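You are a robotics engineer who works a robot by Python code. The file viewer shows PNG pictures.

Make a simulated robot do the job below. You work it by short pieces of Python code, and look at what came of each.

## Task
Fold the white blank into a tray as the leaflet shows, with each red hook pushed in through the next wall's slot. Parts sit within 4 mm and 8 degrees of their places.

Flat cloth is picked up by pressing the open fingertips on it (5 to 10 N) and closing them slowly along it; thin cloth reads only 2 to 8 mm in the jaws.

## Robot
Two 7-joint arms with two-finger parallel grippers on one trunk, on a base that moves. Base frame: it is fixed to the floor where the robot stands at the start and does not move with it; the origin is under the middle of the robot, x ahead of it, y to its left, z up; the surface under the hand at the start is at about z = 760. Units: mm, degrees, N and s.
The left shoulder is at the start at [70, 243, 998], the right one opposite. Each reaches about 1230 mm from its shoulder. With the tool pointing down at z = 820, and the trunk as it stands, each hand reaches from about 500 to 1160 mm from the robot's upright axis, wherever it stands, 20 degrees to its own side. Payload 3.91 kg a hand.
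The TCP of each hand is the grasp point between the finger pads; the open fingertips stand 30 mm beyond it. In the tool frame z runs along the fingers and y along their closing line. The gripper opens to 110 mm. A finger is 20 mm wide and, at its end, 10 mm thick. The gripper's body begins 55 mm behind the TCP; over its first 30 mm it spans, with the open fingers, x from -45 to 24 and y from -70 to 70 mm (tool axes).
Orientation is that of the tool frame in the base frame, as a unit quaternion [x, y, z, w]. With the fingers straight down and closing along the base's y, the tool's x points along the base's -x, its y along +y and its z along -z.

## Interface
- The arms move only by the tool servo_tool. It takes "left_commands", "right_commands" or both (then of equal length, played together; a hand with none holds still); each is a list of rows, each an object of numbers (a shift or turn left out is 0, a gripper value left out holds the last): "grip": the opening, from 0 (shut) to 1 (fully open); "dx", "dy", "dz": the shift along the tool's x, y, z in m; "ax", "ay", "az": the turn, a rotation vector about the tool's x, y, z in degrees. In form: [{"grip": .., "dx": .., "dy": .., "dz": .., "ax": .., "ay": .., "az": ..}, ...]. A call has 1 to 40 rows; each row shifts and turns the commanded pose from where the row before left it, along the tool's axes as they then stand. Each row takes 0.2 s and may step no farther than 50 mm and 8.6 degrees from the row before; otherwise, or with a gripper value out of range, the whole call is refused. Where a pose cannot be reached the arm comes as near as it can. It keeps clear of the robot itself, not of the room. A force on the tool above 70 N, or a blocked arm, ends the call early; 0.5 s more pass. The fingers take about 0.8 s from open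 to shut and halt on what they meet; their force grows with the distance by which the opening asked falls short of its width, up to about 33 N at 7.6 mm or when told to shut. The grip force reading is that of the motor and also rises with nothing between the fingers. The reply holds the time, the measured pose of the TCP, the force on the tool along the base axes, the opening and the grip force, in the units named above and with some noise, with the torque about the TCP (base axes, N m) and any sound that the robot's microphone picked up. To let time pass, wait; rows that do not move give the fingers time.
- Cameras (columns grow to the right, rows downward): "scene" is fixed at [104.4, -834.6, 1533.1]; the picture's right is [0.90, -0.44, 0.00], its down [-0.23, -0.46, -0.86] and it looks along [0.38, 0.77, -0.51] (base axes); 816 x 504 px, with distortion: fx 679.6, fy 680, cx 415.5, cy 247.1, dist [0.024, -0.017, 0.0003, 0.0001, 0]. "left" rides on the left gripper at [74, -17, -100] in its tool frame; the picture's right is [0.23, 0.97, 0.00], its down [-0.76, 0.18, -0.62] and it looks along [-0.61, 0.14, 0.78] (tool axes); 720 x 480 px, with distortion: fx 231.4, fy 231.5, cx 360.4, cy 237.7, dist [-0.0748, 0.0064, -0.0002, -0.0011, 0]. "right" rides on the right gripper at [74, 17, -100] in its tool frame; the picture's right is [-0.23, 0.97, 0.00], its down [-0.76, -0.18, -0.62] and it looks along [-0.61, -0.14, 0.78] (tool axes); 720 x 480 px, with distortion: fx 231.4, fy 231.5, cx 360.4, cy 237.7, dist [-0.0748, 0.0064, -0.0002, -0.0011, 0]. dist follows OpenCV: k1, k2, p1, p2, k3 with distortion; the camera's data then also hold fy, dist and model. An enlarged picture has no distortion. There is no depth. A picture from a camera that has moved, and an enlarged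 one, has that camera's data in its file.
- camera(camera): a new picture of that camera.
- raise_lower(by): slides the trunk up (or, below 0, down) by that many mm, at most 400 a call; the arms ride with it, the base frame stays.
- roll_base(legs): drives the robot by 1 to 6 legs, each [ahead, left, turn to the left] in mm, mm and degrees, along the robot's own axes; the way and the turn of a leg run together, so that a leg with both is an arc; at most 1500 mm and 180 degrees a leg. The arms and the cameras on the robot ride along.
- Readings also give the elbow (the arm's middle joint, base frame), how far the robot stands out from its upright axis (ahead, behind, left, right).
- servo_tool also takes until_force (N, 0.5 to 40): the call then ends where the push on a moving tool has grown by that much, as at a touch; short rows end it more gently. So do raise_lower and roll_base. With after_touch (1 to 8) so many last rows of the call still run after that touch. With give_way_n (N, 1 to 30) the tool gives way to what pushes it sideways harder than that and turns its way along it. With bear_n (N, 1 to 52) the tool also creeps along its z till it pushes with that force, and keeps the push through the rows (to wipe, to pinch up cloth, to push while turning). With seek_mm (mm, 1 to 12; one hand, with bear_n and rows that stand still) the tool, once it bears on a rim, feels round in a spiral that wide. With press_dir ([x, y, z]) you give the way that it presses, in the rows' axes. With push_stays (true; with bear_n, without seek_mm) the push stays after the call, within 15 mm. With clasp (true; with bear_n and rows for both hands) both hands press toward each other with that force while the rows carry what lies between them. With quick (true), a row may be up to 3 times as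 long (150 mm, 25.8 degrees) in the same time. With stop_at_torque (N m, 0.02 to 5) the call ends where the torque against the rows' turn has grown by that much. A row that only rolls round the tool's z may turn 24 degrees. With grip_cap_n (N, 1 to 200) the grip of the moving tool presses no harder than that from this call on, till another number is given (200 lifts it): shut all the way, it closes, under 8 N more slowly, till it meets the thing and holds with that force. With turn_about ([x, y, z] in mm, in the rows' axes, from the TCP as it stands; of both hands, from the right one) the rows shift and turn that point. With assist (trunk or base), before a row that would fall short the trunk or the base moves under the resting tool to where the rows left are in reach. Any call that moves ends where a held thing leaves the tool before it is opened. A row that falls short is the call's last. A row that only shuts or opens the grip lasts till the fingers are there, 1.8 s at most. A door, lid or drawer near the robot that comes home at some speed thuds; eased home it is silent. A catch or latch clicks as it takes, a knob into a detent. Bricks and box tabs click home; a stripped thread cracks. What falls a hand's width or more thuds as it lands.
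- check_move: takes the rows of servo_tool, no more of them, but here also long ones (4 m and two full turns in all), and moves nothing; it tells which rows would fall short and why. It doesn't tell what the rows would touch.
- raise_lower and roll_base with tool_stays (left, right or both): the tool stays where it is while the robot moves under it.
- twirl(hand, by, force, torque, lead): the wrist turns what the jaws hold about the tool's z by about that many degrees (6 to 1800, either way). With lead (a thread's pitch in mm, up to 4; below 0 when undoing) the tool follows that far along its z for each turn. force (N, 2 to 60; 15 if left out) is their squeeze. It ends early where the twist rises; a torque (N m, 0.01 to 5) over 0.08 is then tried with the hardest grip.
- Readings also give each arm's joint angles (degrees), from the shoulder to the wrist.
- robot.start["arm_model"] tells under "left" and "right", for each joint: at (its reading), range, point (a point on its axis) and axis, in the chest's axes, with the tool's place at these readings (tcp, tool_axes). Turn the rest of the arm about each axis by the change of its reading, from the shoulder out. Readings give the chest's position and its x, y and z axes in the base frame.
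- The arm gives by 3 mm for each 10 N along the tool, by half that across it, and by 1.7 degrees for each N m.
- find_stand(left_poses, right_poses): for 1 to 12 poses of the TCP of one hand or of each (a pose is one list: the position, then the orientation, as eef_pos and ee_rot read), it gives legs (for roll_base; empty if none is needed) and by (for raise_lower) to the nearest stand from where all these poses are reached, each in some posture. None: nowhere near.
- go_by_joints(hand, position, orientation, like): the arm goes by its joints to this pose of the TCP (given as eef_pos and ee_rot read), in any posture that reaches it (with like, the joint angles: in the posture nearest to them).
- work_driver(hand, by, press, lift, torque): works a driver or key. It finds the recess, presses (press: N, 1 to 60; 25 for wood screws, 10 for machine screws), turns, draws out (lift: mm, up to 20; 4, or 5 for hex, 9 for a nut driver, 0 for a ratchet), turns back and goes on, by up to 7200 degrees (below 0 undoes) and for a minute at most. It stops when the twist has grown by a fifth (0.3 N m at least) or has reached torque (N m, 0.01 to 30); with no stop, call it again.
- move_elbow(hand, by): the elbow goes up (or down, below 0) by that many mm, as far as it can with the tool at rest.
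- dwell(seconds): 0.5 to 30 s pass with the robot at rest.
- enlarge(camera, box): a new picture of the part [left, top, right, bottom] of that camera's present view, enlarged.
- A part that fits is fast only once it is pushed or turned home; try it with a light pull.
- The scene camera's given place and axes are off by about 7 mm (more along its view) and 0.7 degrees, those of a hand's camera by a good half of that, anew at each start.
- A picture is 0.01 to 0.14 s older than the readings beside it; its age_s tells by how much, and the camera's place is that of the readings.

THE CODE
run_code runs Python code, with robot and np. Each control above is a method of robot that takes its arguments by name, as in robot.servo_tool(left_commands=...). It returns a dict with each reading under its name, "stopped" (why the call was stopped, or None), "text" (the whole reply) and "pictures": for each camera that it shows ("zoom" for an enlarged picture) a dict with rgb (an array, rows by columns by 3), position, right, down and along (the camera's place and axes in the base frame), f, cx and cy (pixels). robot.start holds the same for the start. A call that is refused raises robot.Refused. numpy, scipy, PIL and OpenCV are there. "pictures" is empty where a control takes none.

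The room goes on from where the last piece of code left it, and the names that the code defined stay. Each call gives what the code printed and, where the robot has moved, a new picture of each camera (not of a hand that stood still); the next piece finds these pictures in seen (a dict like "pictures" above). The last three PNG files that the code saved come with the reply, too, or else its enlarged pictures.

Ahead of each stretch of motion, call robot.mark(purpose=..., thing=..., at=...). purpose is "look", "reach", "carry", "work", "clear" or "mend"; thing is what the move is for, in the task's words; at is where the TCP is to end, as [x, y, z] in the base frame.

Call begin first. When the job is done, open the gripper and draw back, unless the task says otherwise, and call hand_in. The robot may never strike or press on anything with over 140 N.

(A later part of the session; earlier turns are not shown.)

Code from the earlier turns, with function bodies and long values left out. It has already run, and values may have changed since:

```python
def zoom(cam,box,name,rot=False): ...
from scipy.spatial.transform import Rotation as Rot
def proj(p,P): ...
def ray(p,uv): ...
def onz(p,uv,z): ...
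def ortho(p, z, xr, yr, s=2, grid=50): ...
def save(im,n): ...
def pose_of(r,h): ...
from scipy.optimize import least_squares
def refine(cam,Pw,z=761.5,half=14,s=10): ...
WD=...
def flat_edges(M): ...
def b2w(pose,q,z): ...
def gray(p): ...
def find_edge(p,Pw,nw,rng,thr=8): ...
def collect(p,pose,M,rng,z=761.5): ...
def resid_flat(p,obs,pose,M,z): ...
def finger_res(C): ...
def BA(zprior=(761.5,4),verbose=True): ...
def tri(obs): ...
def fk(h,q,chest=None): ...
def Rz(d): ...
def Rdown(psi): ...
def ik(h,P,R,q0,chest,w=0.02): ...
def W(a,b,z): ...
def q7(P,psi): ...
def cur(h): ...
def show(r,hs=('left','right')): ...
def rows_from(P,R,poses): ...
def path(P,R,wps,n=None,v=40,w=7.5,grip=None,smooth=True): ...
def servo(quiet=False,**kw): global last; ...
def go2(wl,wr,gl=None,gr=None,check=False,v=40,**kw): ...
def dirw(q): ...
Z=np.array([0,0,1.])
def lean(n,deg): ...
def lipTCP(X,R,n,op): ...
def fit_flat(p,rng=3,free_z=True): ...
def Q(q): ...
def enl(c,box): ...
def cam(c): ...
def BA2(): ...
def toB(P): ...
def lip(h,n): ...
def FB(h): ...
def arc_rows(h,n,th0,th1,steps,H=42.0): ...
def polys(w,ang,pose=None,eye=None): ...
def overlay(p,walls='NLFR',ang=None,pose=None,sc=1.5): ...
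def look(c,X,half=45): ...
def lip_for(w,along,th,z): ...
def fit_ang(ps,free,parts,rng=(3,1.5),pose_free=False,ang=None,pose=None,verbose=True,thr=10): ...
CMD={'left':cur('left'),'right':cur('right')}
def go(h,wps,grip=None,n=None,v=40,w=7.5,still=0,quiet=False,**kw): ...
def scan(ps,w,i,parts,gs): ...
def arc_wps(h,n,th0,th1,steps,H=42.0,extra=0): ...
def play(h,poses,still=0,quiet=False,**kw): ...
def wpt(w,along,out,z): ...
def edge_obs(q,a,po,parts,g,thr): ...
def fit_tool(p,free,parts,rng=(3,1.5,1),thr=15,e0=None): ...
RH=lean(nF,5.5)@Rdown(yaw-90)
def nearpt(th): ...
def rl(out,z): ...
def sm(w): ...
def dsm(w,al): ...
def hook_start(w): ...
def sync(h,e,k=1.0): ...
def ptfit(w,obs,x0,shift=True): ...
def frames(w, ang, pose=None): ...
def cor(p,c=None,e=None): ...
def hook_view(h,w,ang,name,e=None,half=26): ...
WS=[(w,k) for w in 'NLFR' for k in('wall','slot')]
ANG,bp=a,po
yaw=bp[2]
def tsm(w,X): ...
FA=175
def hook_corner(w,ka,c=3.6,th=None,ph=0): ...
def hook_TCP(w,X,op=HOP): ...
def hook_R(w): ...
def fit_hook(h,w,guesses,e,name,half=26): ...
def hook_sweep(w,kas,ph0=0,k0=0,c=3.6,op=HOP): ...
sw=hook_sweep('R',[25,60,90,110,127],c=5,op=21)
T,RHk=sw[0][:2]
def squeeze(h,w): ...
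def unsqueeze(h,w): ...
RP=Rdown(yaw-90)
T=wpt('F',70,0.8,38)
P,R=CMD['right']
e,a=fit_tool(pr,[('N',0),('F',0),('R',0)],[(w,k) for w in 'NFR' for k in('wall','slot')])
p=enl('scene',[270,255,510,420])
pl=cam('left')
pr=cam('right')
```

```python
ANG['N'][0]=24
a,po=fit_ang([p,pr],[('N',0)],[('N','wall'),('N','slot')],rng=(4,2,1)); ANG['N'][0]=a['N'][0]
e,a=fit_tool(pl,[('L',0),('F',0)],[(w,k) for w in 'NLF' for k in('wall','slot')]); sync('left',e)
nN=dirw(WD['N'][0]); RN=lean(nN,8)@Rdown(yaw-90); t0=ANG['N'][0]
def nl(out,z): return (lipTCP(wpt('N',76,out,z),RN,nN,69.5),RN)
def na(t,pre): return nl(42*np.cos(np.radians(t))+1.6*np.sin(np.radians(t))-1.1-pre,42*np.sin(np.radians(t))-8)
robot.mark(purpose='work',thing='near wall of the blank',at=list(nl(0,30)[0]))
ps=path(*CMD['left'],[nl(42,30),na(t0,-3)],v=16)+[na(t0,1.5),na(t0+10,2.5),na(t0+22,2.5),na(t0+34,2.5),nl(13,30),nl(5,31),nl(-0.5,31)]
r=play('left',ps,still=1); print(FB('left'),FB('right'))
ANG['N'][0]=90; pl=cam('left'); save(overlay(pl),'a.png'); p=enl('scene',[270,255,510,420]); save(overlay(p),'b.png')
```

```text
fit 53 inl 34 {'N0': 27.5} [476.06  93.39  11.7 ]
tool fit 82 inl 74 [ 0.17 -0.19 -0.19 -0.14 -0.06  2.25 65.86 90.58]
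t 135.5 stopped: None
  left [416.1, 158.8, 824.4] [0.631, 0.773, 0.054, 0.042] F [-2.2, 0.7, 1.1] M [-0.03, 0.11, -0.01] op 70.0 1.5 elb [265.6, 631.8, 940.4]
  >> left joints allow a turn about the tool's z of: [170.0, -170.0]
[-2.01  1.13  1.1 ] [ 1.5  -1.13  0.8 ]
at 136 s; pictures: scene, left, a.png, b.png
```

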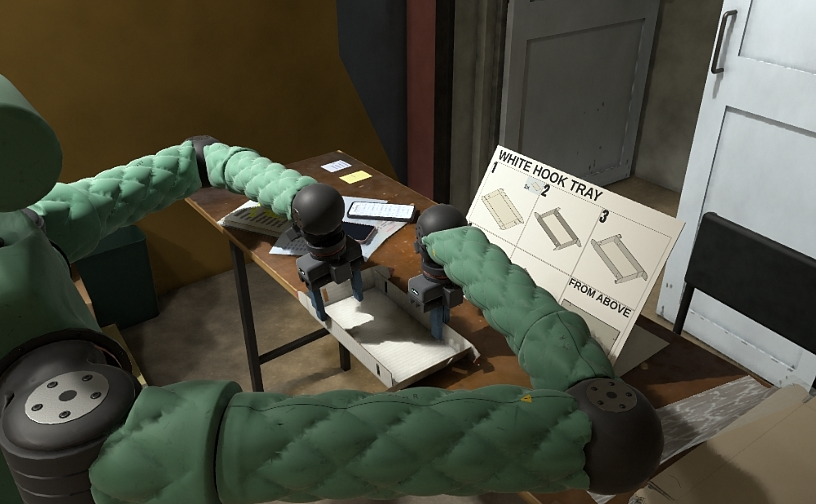

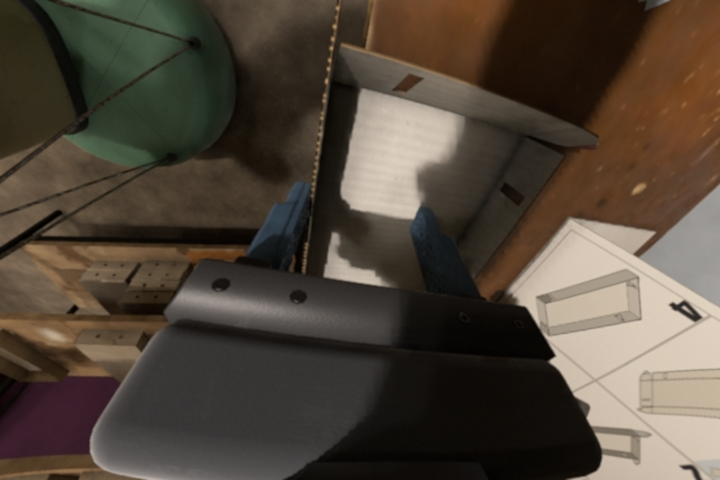

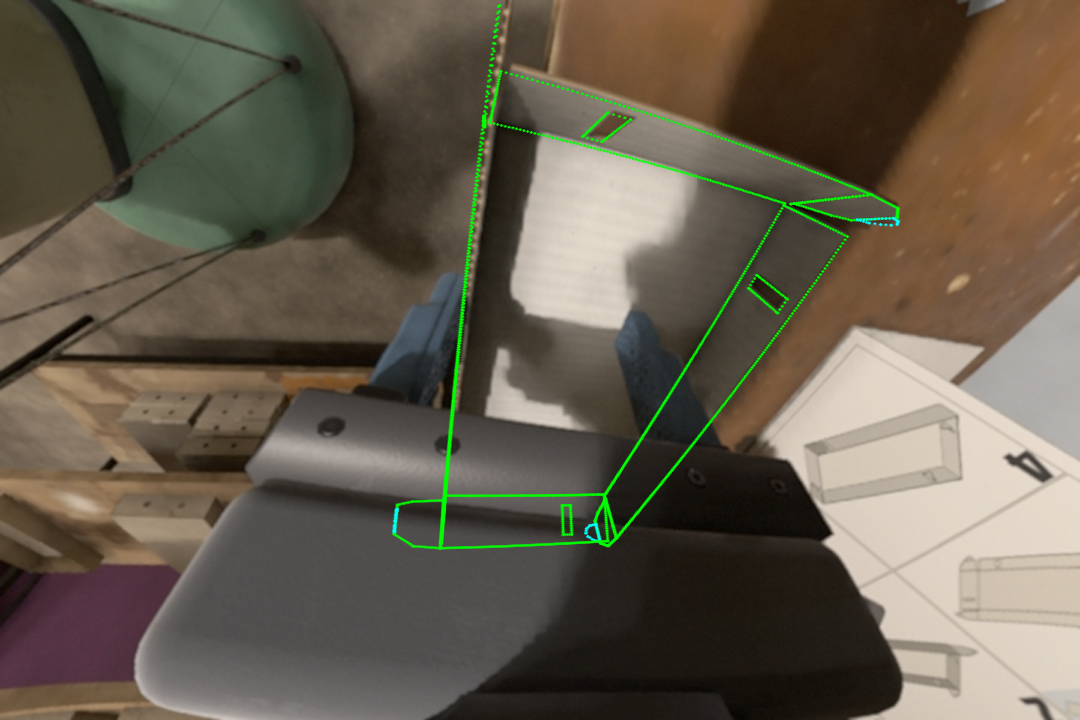

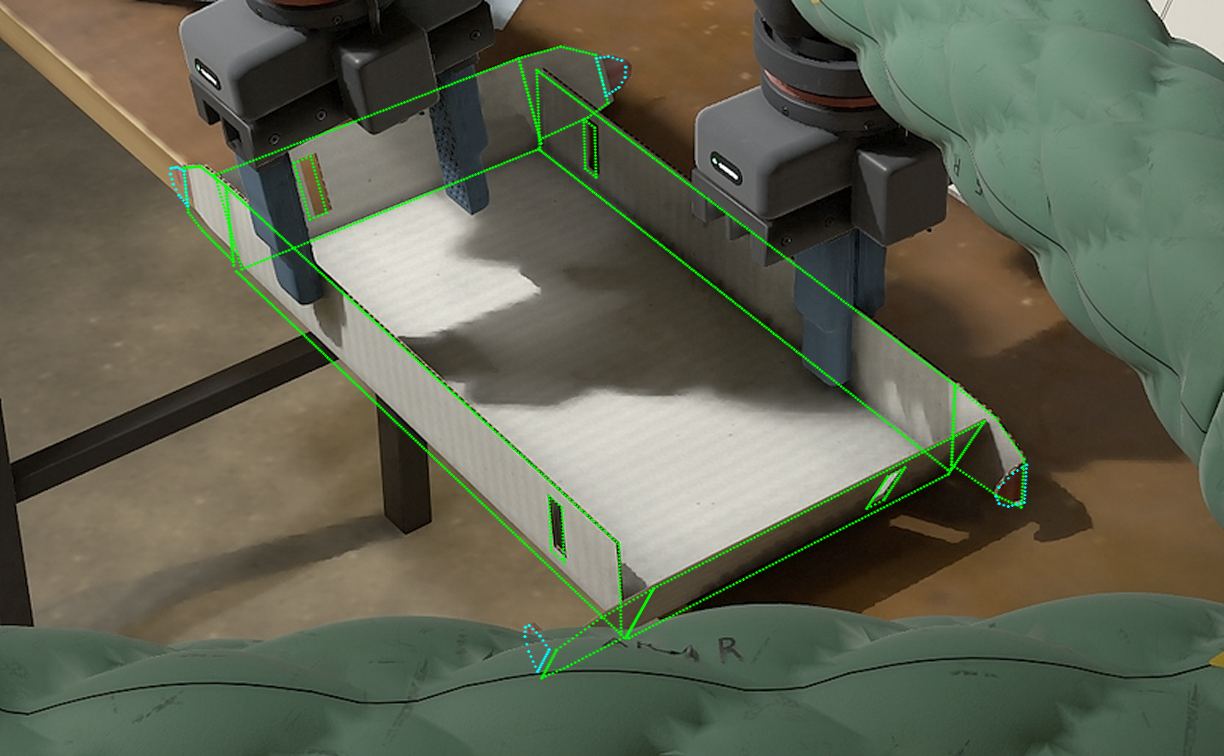

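```python
def hook_pose(w,k,ph,c,op,fa,back=0):
    global FA
    FA=fa; X=hook_corner(w,k,c=c,ph=ph)-dsm(w,148)*back; out=(hook_TCP(w,X,op),hook_R(w),op); FA=175
    return out
def fresh(w,op=22):
    p0=ANG[w][1]
    return [hook_pose(w,0,p0,2.6,op,160,5),hook_pose(w,0,p0,2.6,op,160),hook_pose(w,22,p0+2,2.6,op,164),hook_pose(w,45,p0+3,2.8,op,170)]
ANG['N']=[52,0,0]
T,RHk,_=fresh('N')[0]
robot.mark(purpose='reach',thing='red hook of the near wall',at=list(T))
ps=[nl(10,33),nl(22,38),nl(27,50)]
ps+=path(*ps[-1],[(T+Z*42,RHk),(T+Z*20,RHk)],v=24,grip=22)
r=play('left',ps)
pl=cam('left'); p=enl('scene',[270,255,510,420])
scan([p],'N',0,[('N','wall'),('N','slot')],(48,54,60))
e,a=fit_tool(pl,[('L',0),('N',0)],[(w,k) for w in 'NLF' for k in('wall','slot','tab')]); pl['e']=e; save(overlay(pl,ang=a),'a.png')
pz=hook_view('left','N',a['N'],'b.png',e); ps_=hook_view('scene','N',a['N'],'c.png')
```

```text
t 138.5 stopped: None
  left [329.5, 270.7, 815.0] [0.488, 0.873, -0.001, 0.001] F [-0.4, 0.0, 0.8] M [-0.01, -0.04, 0.0] op 22.2 0.0 elb [130.3, 725.5, 933.7]
  >> left joints allow a turn about the tool's z of: [180.0, -160.0]
fit 26 inl 12 {'N0': 44.8} [476.06  93.39  11.7 ]
fit 16 inl 9 {'N0': 50.6} [476.06  93.39  11.7 ]
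fit 39 inl 21 {'N0': 61.4} [476.06  93.39  11.7 ]
tool fit 1 inl 1 [-0.   -0.    0.    0.21  0.04  0.01 66.87 49.44]
at 139 s; pictures: scene, left, a.png, b.png, c.png
```

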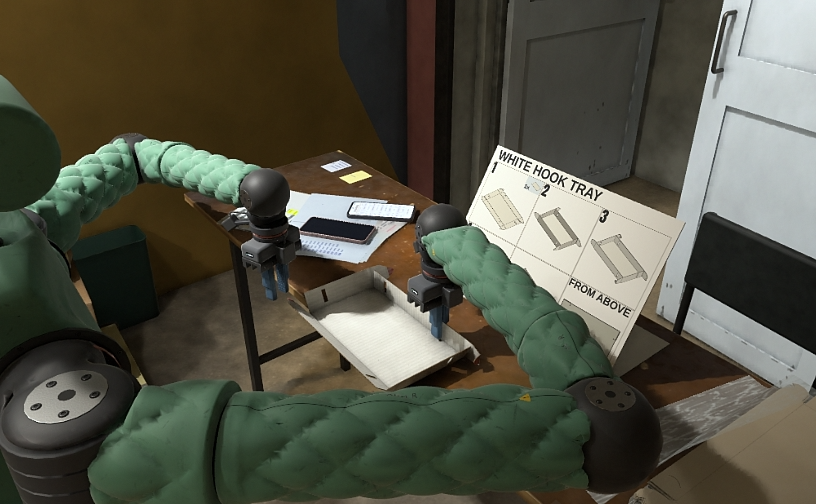

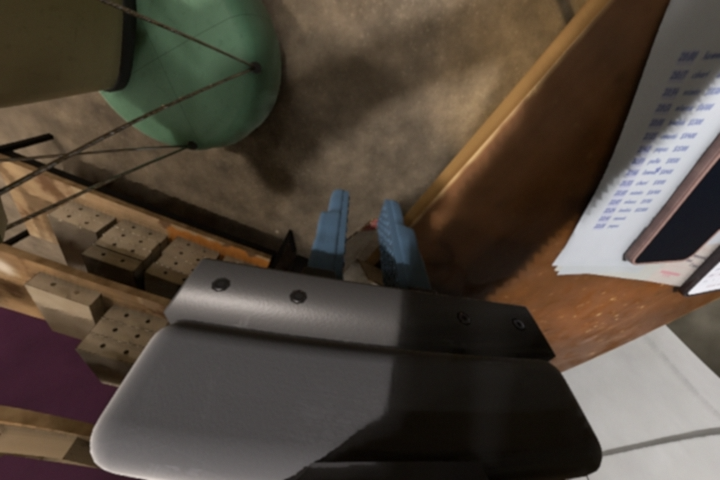

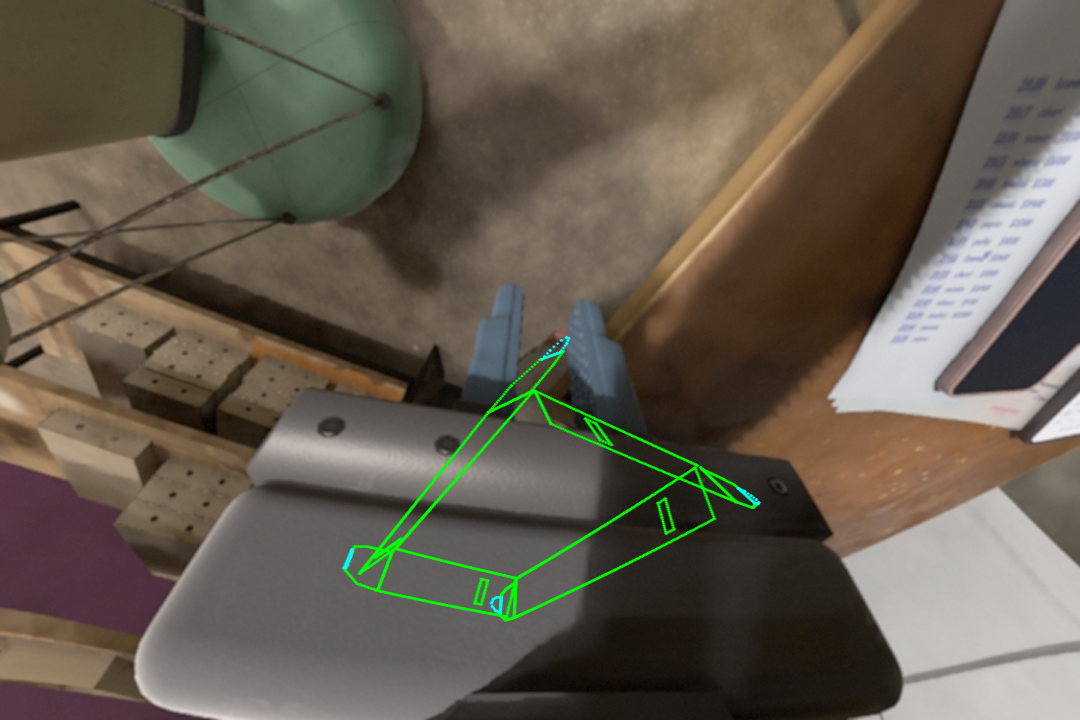

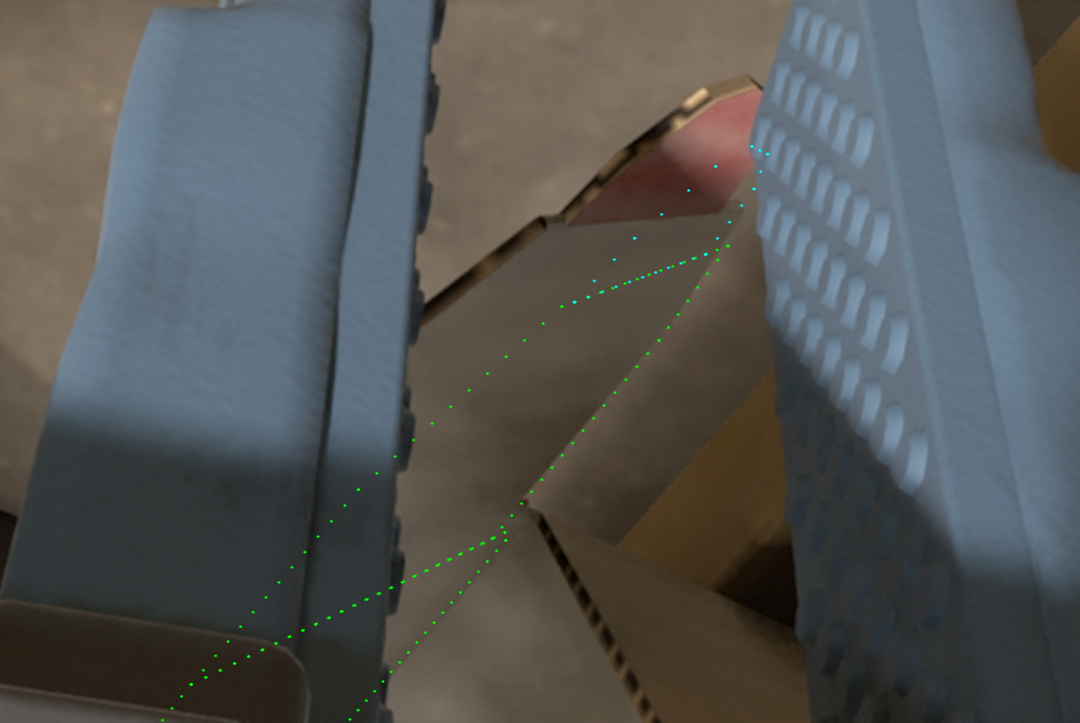

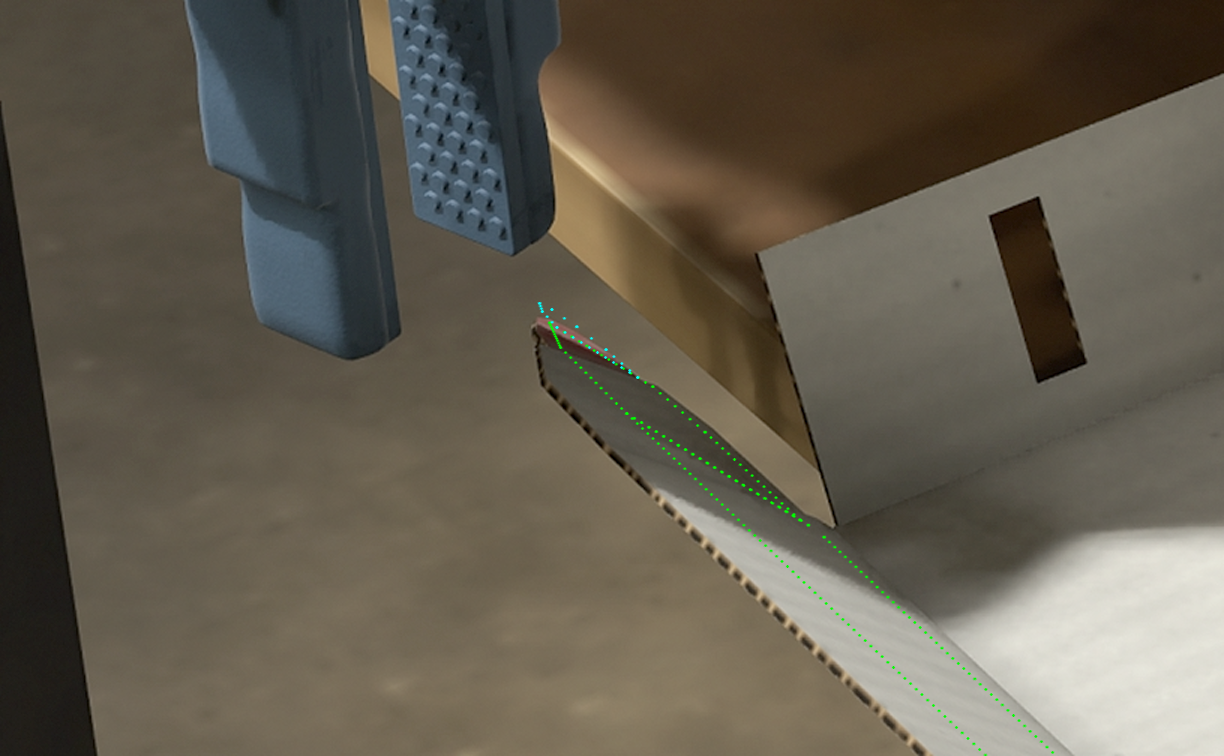

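```python
pz['e']=None
def ptfit(w,obs,x0,other=()):
    def F(x):
        P=polys(w,x[:3]); out=[]
        for o in list(obs)+list(other):
            p,nm,k,uv=o[-4:]; PP=P if len(o)==4 else polys(o[0],ANG[o[0]])
            q=cor(p); d=ray(q,(np.array(uv)+.5)/1.5-.5)[0]; v=PP[nm][k]+(x[3:6] if p['cam']!='scene' else x[6:9])-q['position']; out+=list(v-d*(v@d))
        return np.r_[out,x[3:]*0.2]
    s=least_squares(F,np.r_[x0,np.zeros(6)]); print(s.x,'res',abs(s.fun[:-6]).max().round(2)); return s.x
x=ptfit('N',[(pz,'tab',3,(543,219)),(pz,'tab',2,(740,203)),(pz,'hook',5,(627,155)),(pz,'hook',4,(709,93)),(pz,'hook',3,(754,81)),(ps_,'tab',4,(544,385)),(ps_,'tab',3,(535,331))],[40,0,0],other=[('L',pz,'wall',0,(538,514)),('L',ps_,'wall',0,(835,525)),('L',ps_,'wall',1,(757,252))])
ANG['N']=[x[0],x[1],0]
e=np.r_[0,0,0,-x[3:6]]
# check of the fingertip in the scene picture
P,R=cur('left'); print(proj(cor(ps_),np.array([P+e[3:]+R@[-10,11.5,30],P+e[3:]+R@[10,11.5,30]])+x[6:9])*1.5,'seen (513,255),(414,217)')
_hook_pose=hook_pose; TILT={'N':15,'L':0}
def tiltpose(w,pose,t):
    O=frames(w,[90,0,0])[2][0]+.8*sm(w)[1]; Rt=lean(-sm(w)[1],t)
    return (O+Rt@(pose[0]-O),Rt@pose[1])+tuple(pose[2:])
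def hook_pose(w,*a,**k):
    th=ANG[w][0]; ANG[w][0]=th+TILT[w]; out=_hook_pose(w,*a,**k); ANG[w][0]=th
    return tiltpose(w,out,TILT[w])
sync('left',e)
fr=fresh('N'); print(robot.check_move(left_commands=rows_from(*CMD['left'],fr+[hook_pose('N',127,0,4.5,21,175)]))['text'])
```

```text
[39.22  2.73 -1.82 -1.22  3.12 -0.47  1.29  0.2   0.92] res 1.09
[[526.06 258.25]
 [423.05 216.77]] seen (513,255),(414,217)
left hand would fall short: row 1, 2, 3, 4, 5 (row 1: joint 4 at its end (1 is at the shoulder); short by 9.0 mm and 5.0 degrees; the last pose is in reach with the trunk moved by 50.0 mm; with assist the robot looks for a place from which the rows are in reach)
at 139 s; pictures: scene
```

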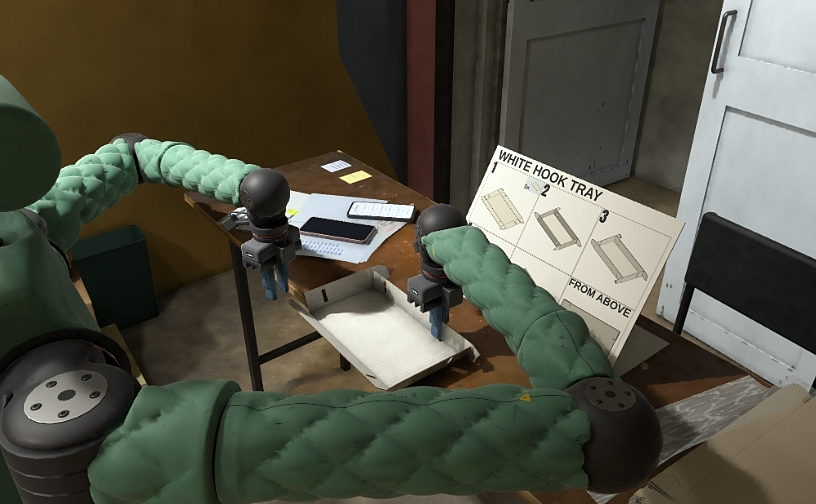

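```python
P,R=CMD['right']; P0=cur('right')[0]
robot.mark(purpose='carry',thing='white blank',at=list(P+dirw([32,0])))
r=go('right',[(P+dirw([32,0]),R)],v=10); print(cur('right')[0]-P0)
bp=np.r_[W(32,0,0)[:2],bp[2]]
p=enl('scene',[275,250,515,415]); pr=cam('right')
a,po=fit_ang([p],[('N',0)],WS,rng=(4,2,1.2),pose_free=True,thr=15)
bp=po; yaw=bp[2]; save(overlay(p,ang=a),'a.png')
fr=fresh('N'); print(robot.check_move(left_commands=rows_from(*CMD['left'],fr+[hook_pose('N',127,0,4.5,21,175)]))['text'])
```

```text
t 140.4 stopped: None
  right [598.1, 46.4, 796.4] [0.63, 0.776, 0.0, -0.004] F [-0.6, 1.0, 0.7] M [0.22, 0.05, 0.03] op 0.4 31.6 elb [495.8, -447.4, 1005.9]
  >> right joints allow a turn about the tool's z of: [190.0, -150.0]
[32.4  4.5 -0.6]
fit 136 inl 123 {'N0': 40.4} [508.6   99.68  12.16]
every row is in reach
at 140 s; pictures: scene, right, a.png
```

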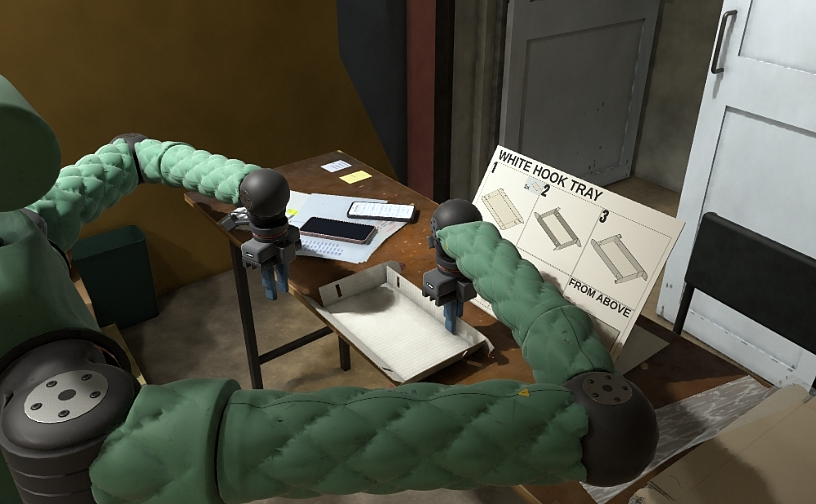

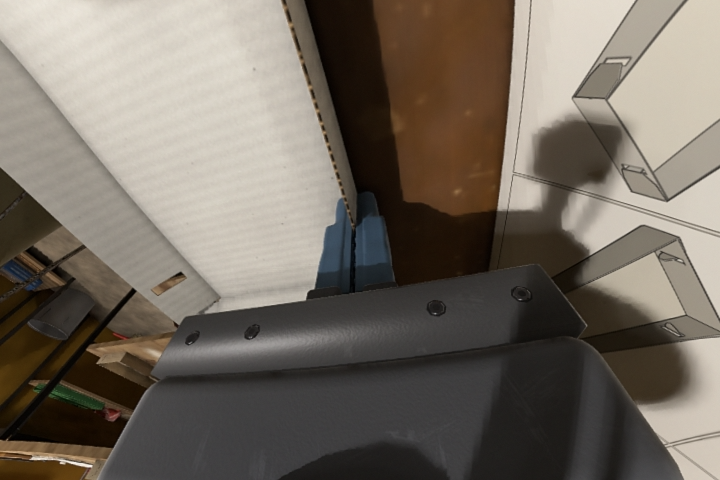

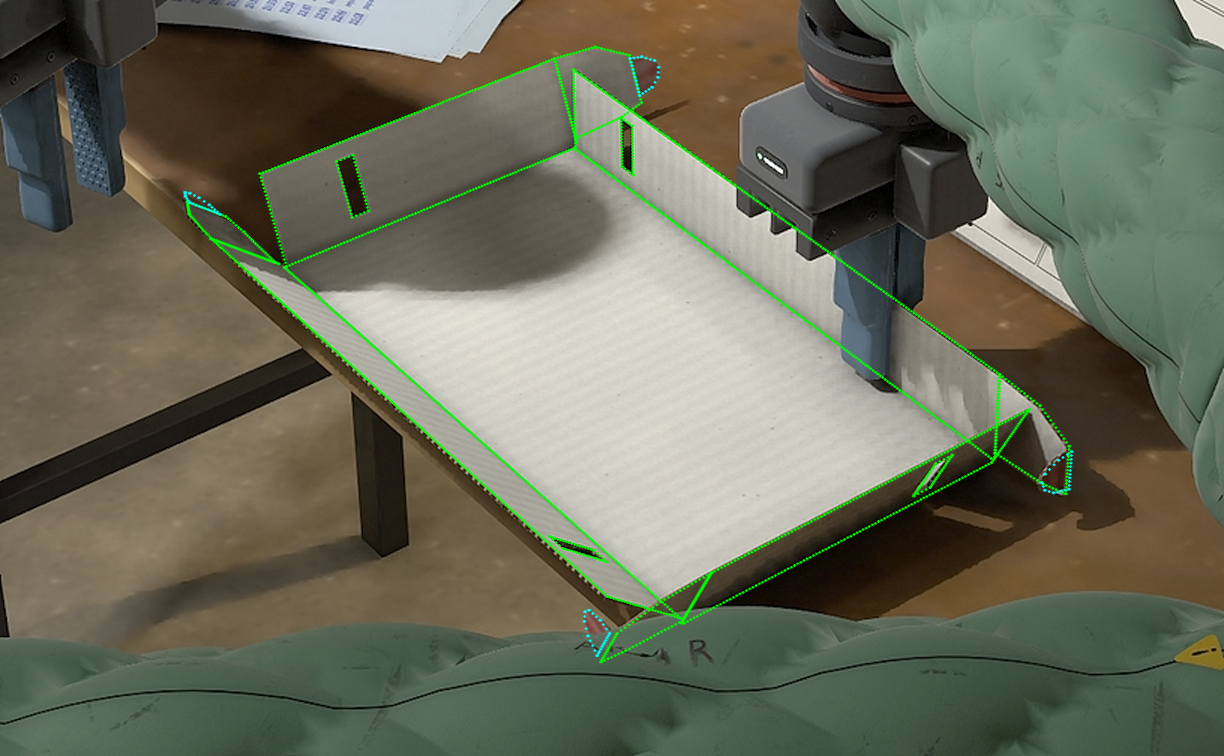

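```python
def tips(pose):
    P,R,op=pose
    return np.array([toB(P+R@[x,sg*(op/2+t),30]) for sg in(1,-1) for t in (0,10) for x in(-10,10)])
print('edge a',np.interp(195,*np.array([toB([474.5,-124.7,760]),toB([327.7,496,760])]).T[[1,0]]))
for f in (fr[0],fr[-1],hook_pose('N',127,0,4.5,21,175)): print(tips(f)[:,[0,2]].T.round(1))
ANG['N']=[39.8,2.3,0]; fr=fresh('N'); T,RHk,_=fr[0]
robot.mark(purpose='reach',thing='red hook of the near wall',at=list(T))
r=go('left',[(T+Z*7+sm('N')[0]*2,RHk)],v=14,w=6)
pz=hook_view('left','N',ANG['N'],'b.png'); ps_=hook_view('scene','N',ANG['N'],'c.png')
```

```text
edge a -88.75247752327445
[[ -93.2  -99.8  -84.1  -90.8 -113.2 -119.8 -122.3 -128.9]
 [   4.1    2.4    6.6    4.8   -1.2   -3.    -3.7   -5.4]]
[[ -83.1  -86.4  -73.6  -76.9 -104.  -107.4 -113.5 -116.9]
 [  14.4   13.5   16.9   16.     8.8    7.9    6.2    5.3]]
[[ -84.2  -85.9  -74.6  -76.3 -104.4 -106.1 -114.  -115.7]
 [  13.2   12.7   15.8   15.3    7.8    7.3    5.2    4.7]]
t 141.6 stopped: None
  left [351.9, 277.8, 797.6] [0.481, 0.867, 0.083, 0.099] F [-0.6, -0.3, -0.3] M [0.0, 0.03, -0.02] op 22.2 0.1 elb [119.3, 729.6, 925.0]
  >> left joints allow a turn about the tool's z of: [190.0, -160.0]
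at 142 s; pictures: scene, left, b.png, c.png
```

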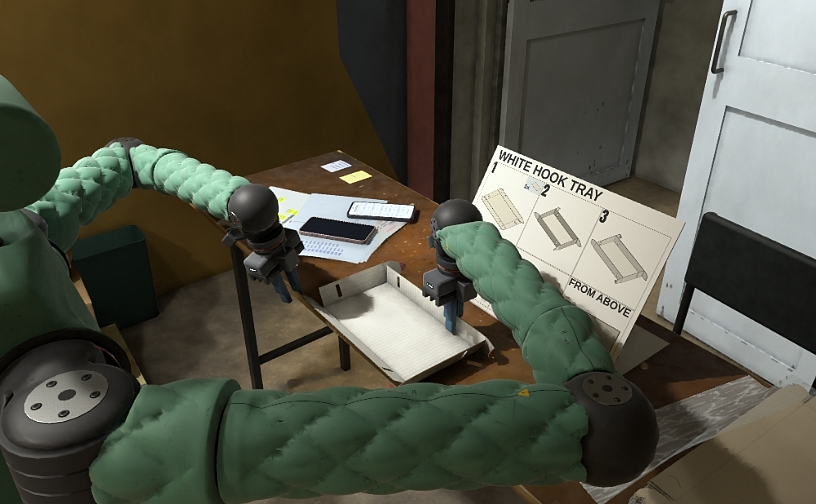

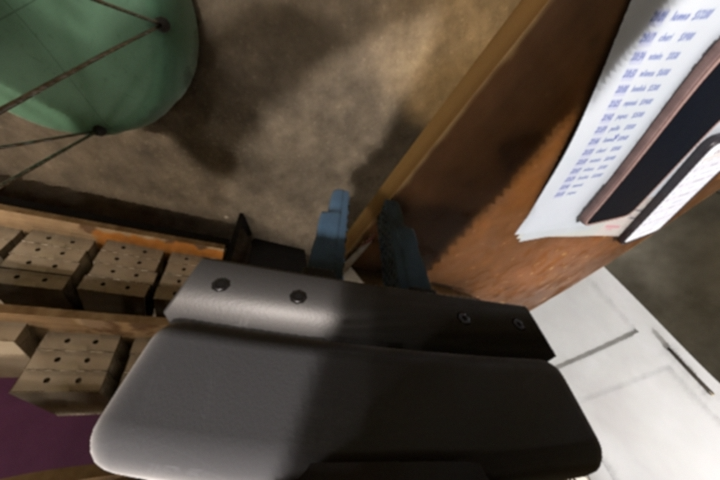

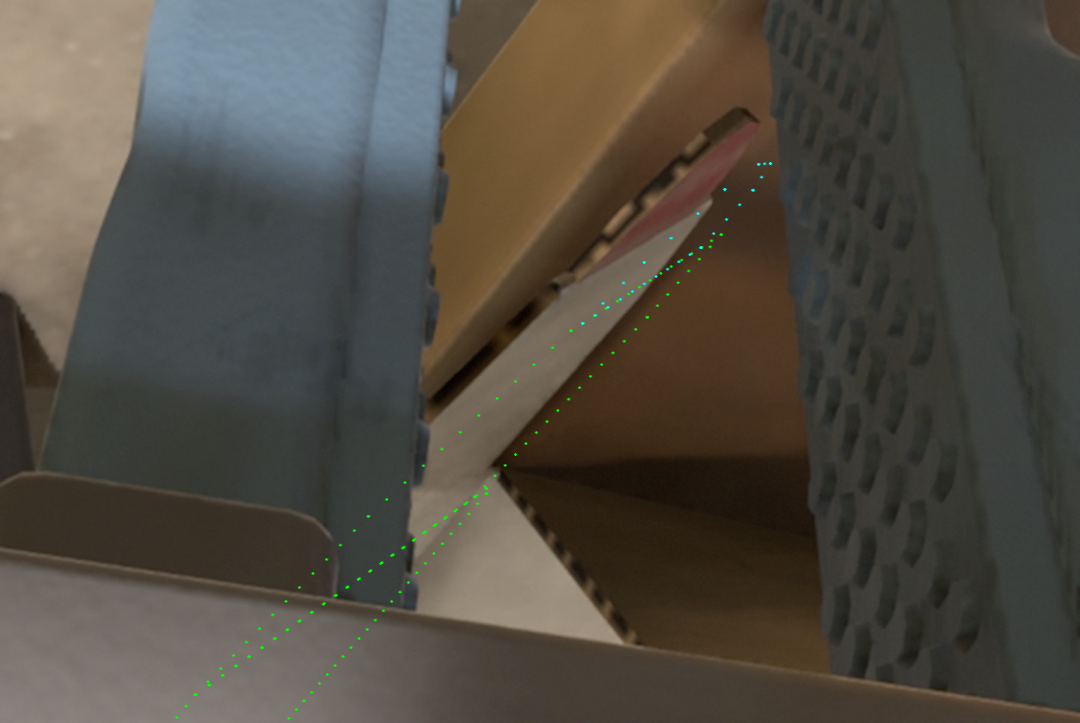

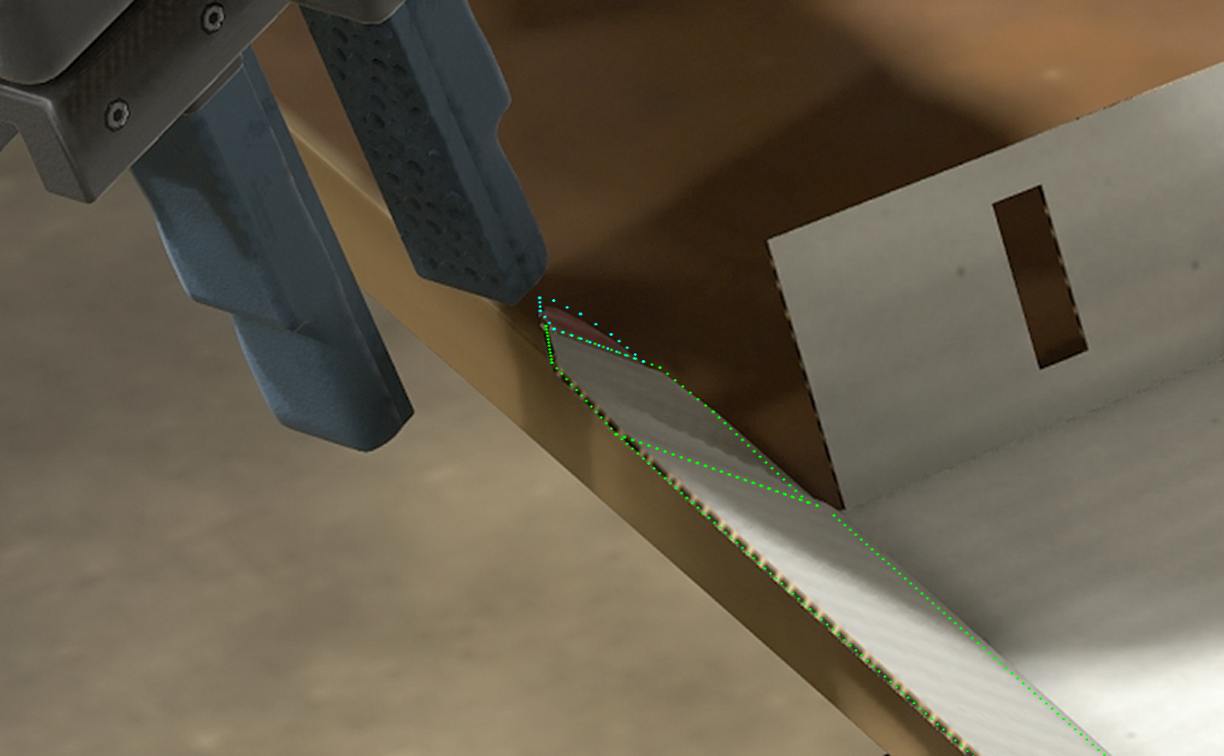

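```python
def ptfit(w,obs,x0,other=(),fing=(),h=None):
    def F(x):
        P=polys(w,x[:3]); out=[]
        for o in list(obs)+list(other):
            p,nm,k,uv=o[-4:]; PP=P if len(o)==4 else polys(o[0],ANG[o[0]])
            q=cor(p); d=ray(q,(np.array(uv)+.5)/1.5-.5)[0]; v=PP[nm][k]+(x[3:6] if p['cam']!='scene' else x[6:9])-q['position']; out+=list(v-d*(v@d))
        for p,X,uv in fing:
            Pt,R=cur(h); q=cor(p); d=ray(q,(np.array(uv)+.5)/1.5-.5)[0]; v=Pt-x[3:6]+R@np.array(X)+x[6:9]-q['position']; out+=list(v-d*(v@d))
        return np.r_[out,x[3:]*0.2]
    s=least_squares(F,np.r_[x0,np.zeros(6)]); print(s.x,'res',abs(s.fun[:-6]).max().round(2)); return s.x
x=ptfit('N',[(pz,'tab',3,(555,286)),(pz,'tab',2,(706,198)),(pz,'hook',5,(636,205)),(pz,'hook',4,(708,137)),(pz,'hook',3,(750,114)),(ps_,'tab',4,(554,369)),(ps_,'tab',3,(545,320))],[40,0,0],other=[('L',pz,'wall',0,(503,474)),('L',ps_,'wall',0,(844,509)),('L',ps_,'wall',1,(766,239))],fing=[(ps_,(-10,11.5,30),(513,306)),(ps_,(10,11.5,30),(417,276))],h='left')
ANG['N']=[x[0],x[1],0]; e=np.r_[0,0,0,-x[3:6]]; sync('left',e); fr=fresh('N')
robot.mark(purpose='work',thing='red hook of the near wall',at=list(hook_pose('N',127,0,4.5,21,175)[0]))
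r=play('left',fr)
pz=hook_view('left','N',[x[0],x[1]+3,45],'b.png',e); ps_=hook_view('scene','N',[x[0],x[1]+3,45],'c.png')
```

```text
[39.81  1.33 -1.94 -0.86  1.64 -0.74  0.8  -0.2   0.48] res 1.28
t 142.8 stopped: None
  left [365.4, 273.6, 797.6] [0.555, 0.822, 0.092, 0.088] F [-3.0, 3.9, 2.8] M [0.05, 0.0, 0.03] op 22.2 0.1 elb [131.7, 722.5, 925.1]
  >> left joints allow a turn about the tool's z of: [180.0, -170.0]
at 143 s; pictures: scene, left, b.png, c.png
```

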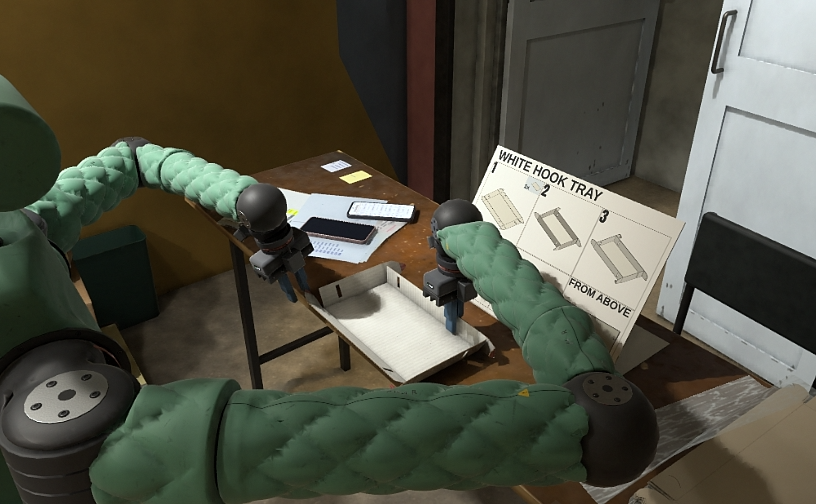

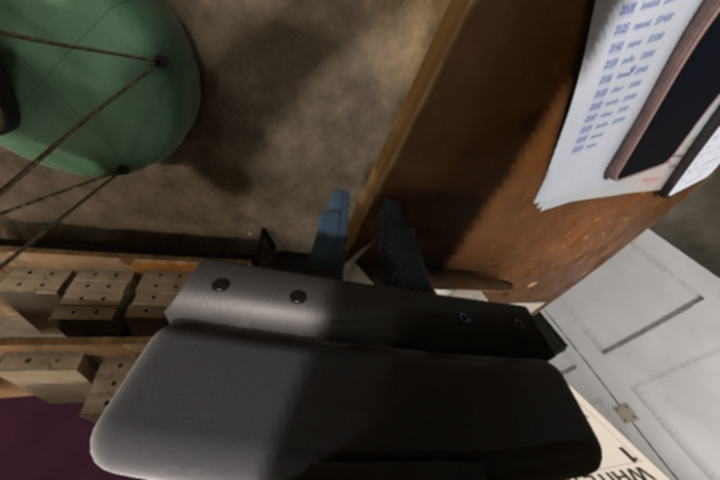

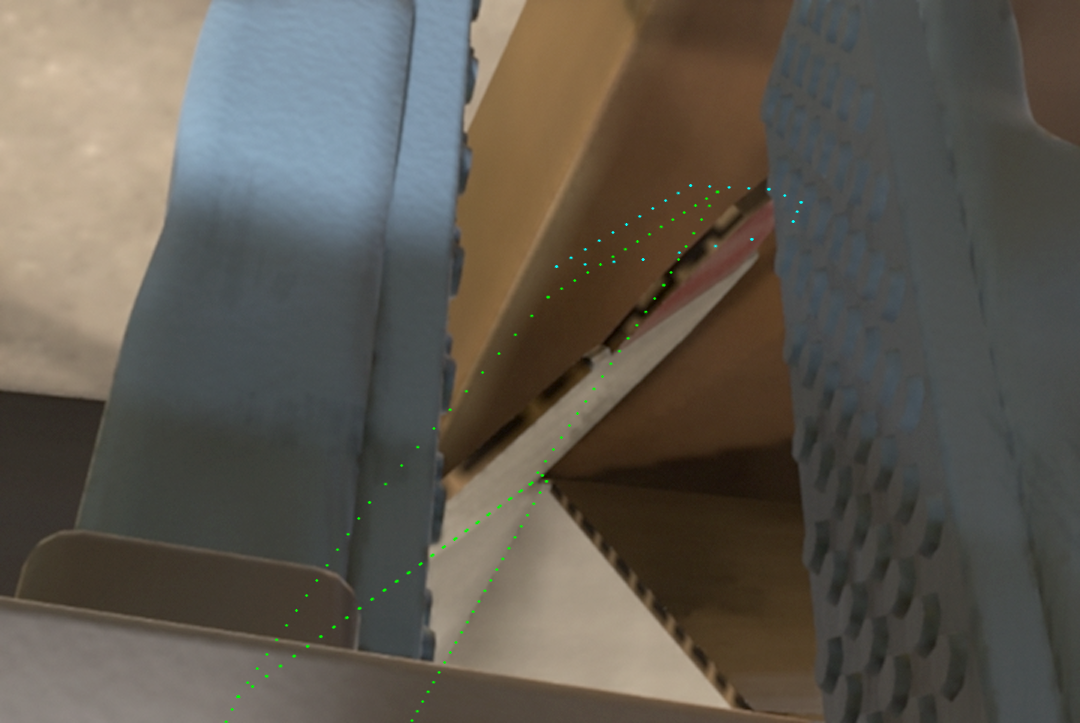

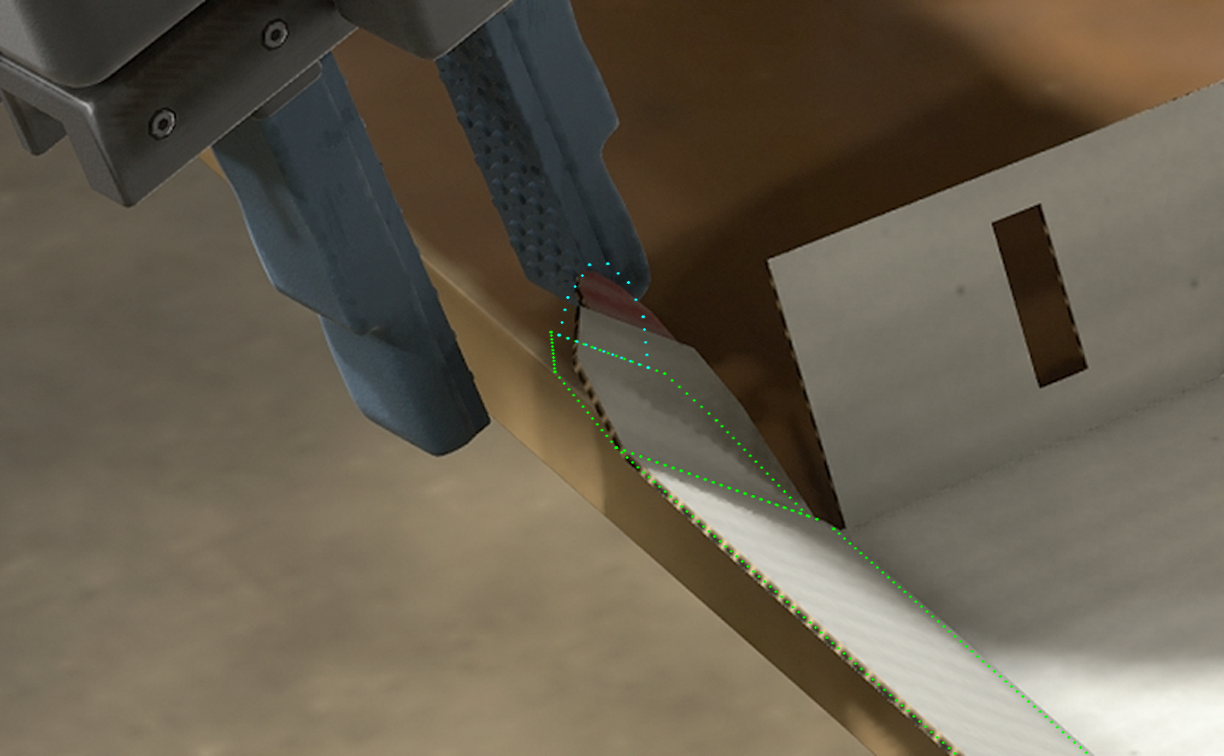

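```python
x=ptfit('N',[(pz,'tab',3,(588,361)),(pz,'tab',2,(754,253)),(pz,'hook',5,(668,277)),(ps_,'tab',4,(574,360)),(ps_,'tab',3,(578,306)),(ps_,'tab',5,(620,450)),(ps_,'tab',2,(695,348))],[40,15,0],other=[('L',pz,'wall',0,(553,487)),('L',ps_,'wall',0,(844,527)),('L',ps_,'wall',1,(766,259))])
robot.mark(purpose='mend',thing='red hook of the near wall',at=list(hook_pose('N',42,24,3,22,143)[0]))
ps=[hook_pose('N',0,15,3,22,162,0.5),hook_pose('N',0,15,3,22,154,0.5),hook_pose('N',0,16,3,22,146),hook_pose('N',6,19,3,22,140),hook_pose('N',20,22,3,22,140),hook_pose('N',42,24,3,22,143)]
r=play('left',ps)
pz=hook_view('left','N',[40,24,42],'b.png',e); ps_=hook_view('scene','N',[40,24,42],'c.png')
```

```text
[40.15 12.95 -6.65 -0.59 -0.47  0.85  1.07 -0.32 -0.57] res 0.78
t 144.4 stopped: None
  left [376.4, 261.0, 808.9] [0.346, 0.929, 0.07, 0.108] F [-1.9, 1.1, 0.3] M [0.0, 0.02, -0.03] op 22.5 0.2 elb [149.9, 712.2, 914.1]
  >> left joints allow a turn about the tool's z of: [200.0, -150.0]
at 144 s; pictures: scene, left, b.png, c.png
```

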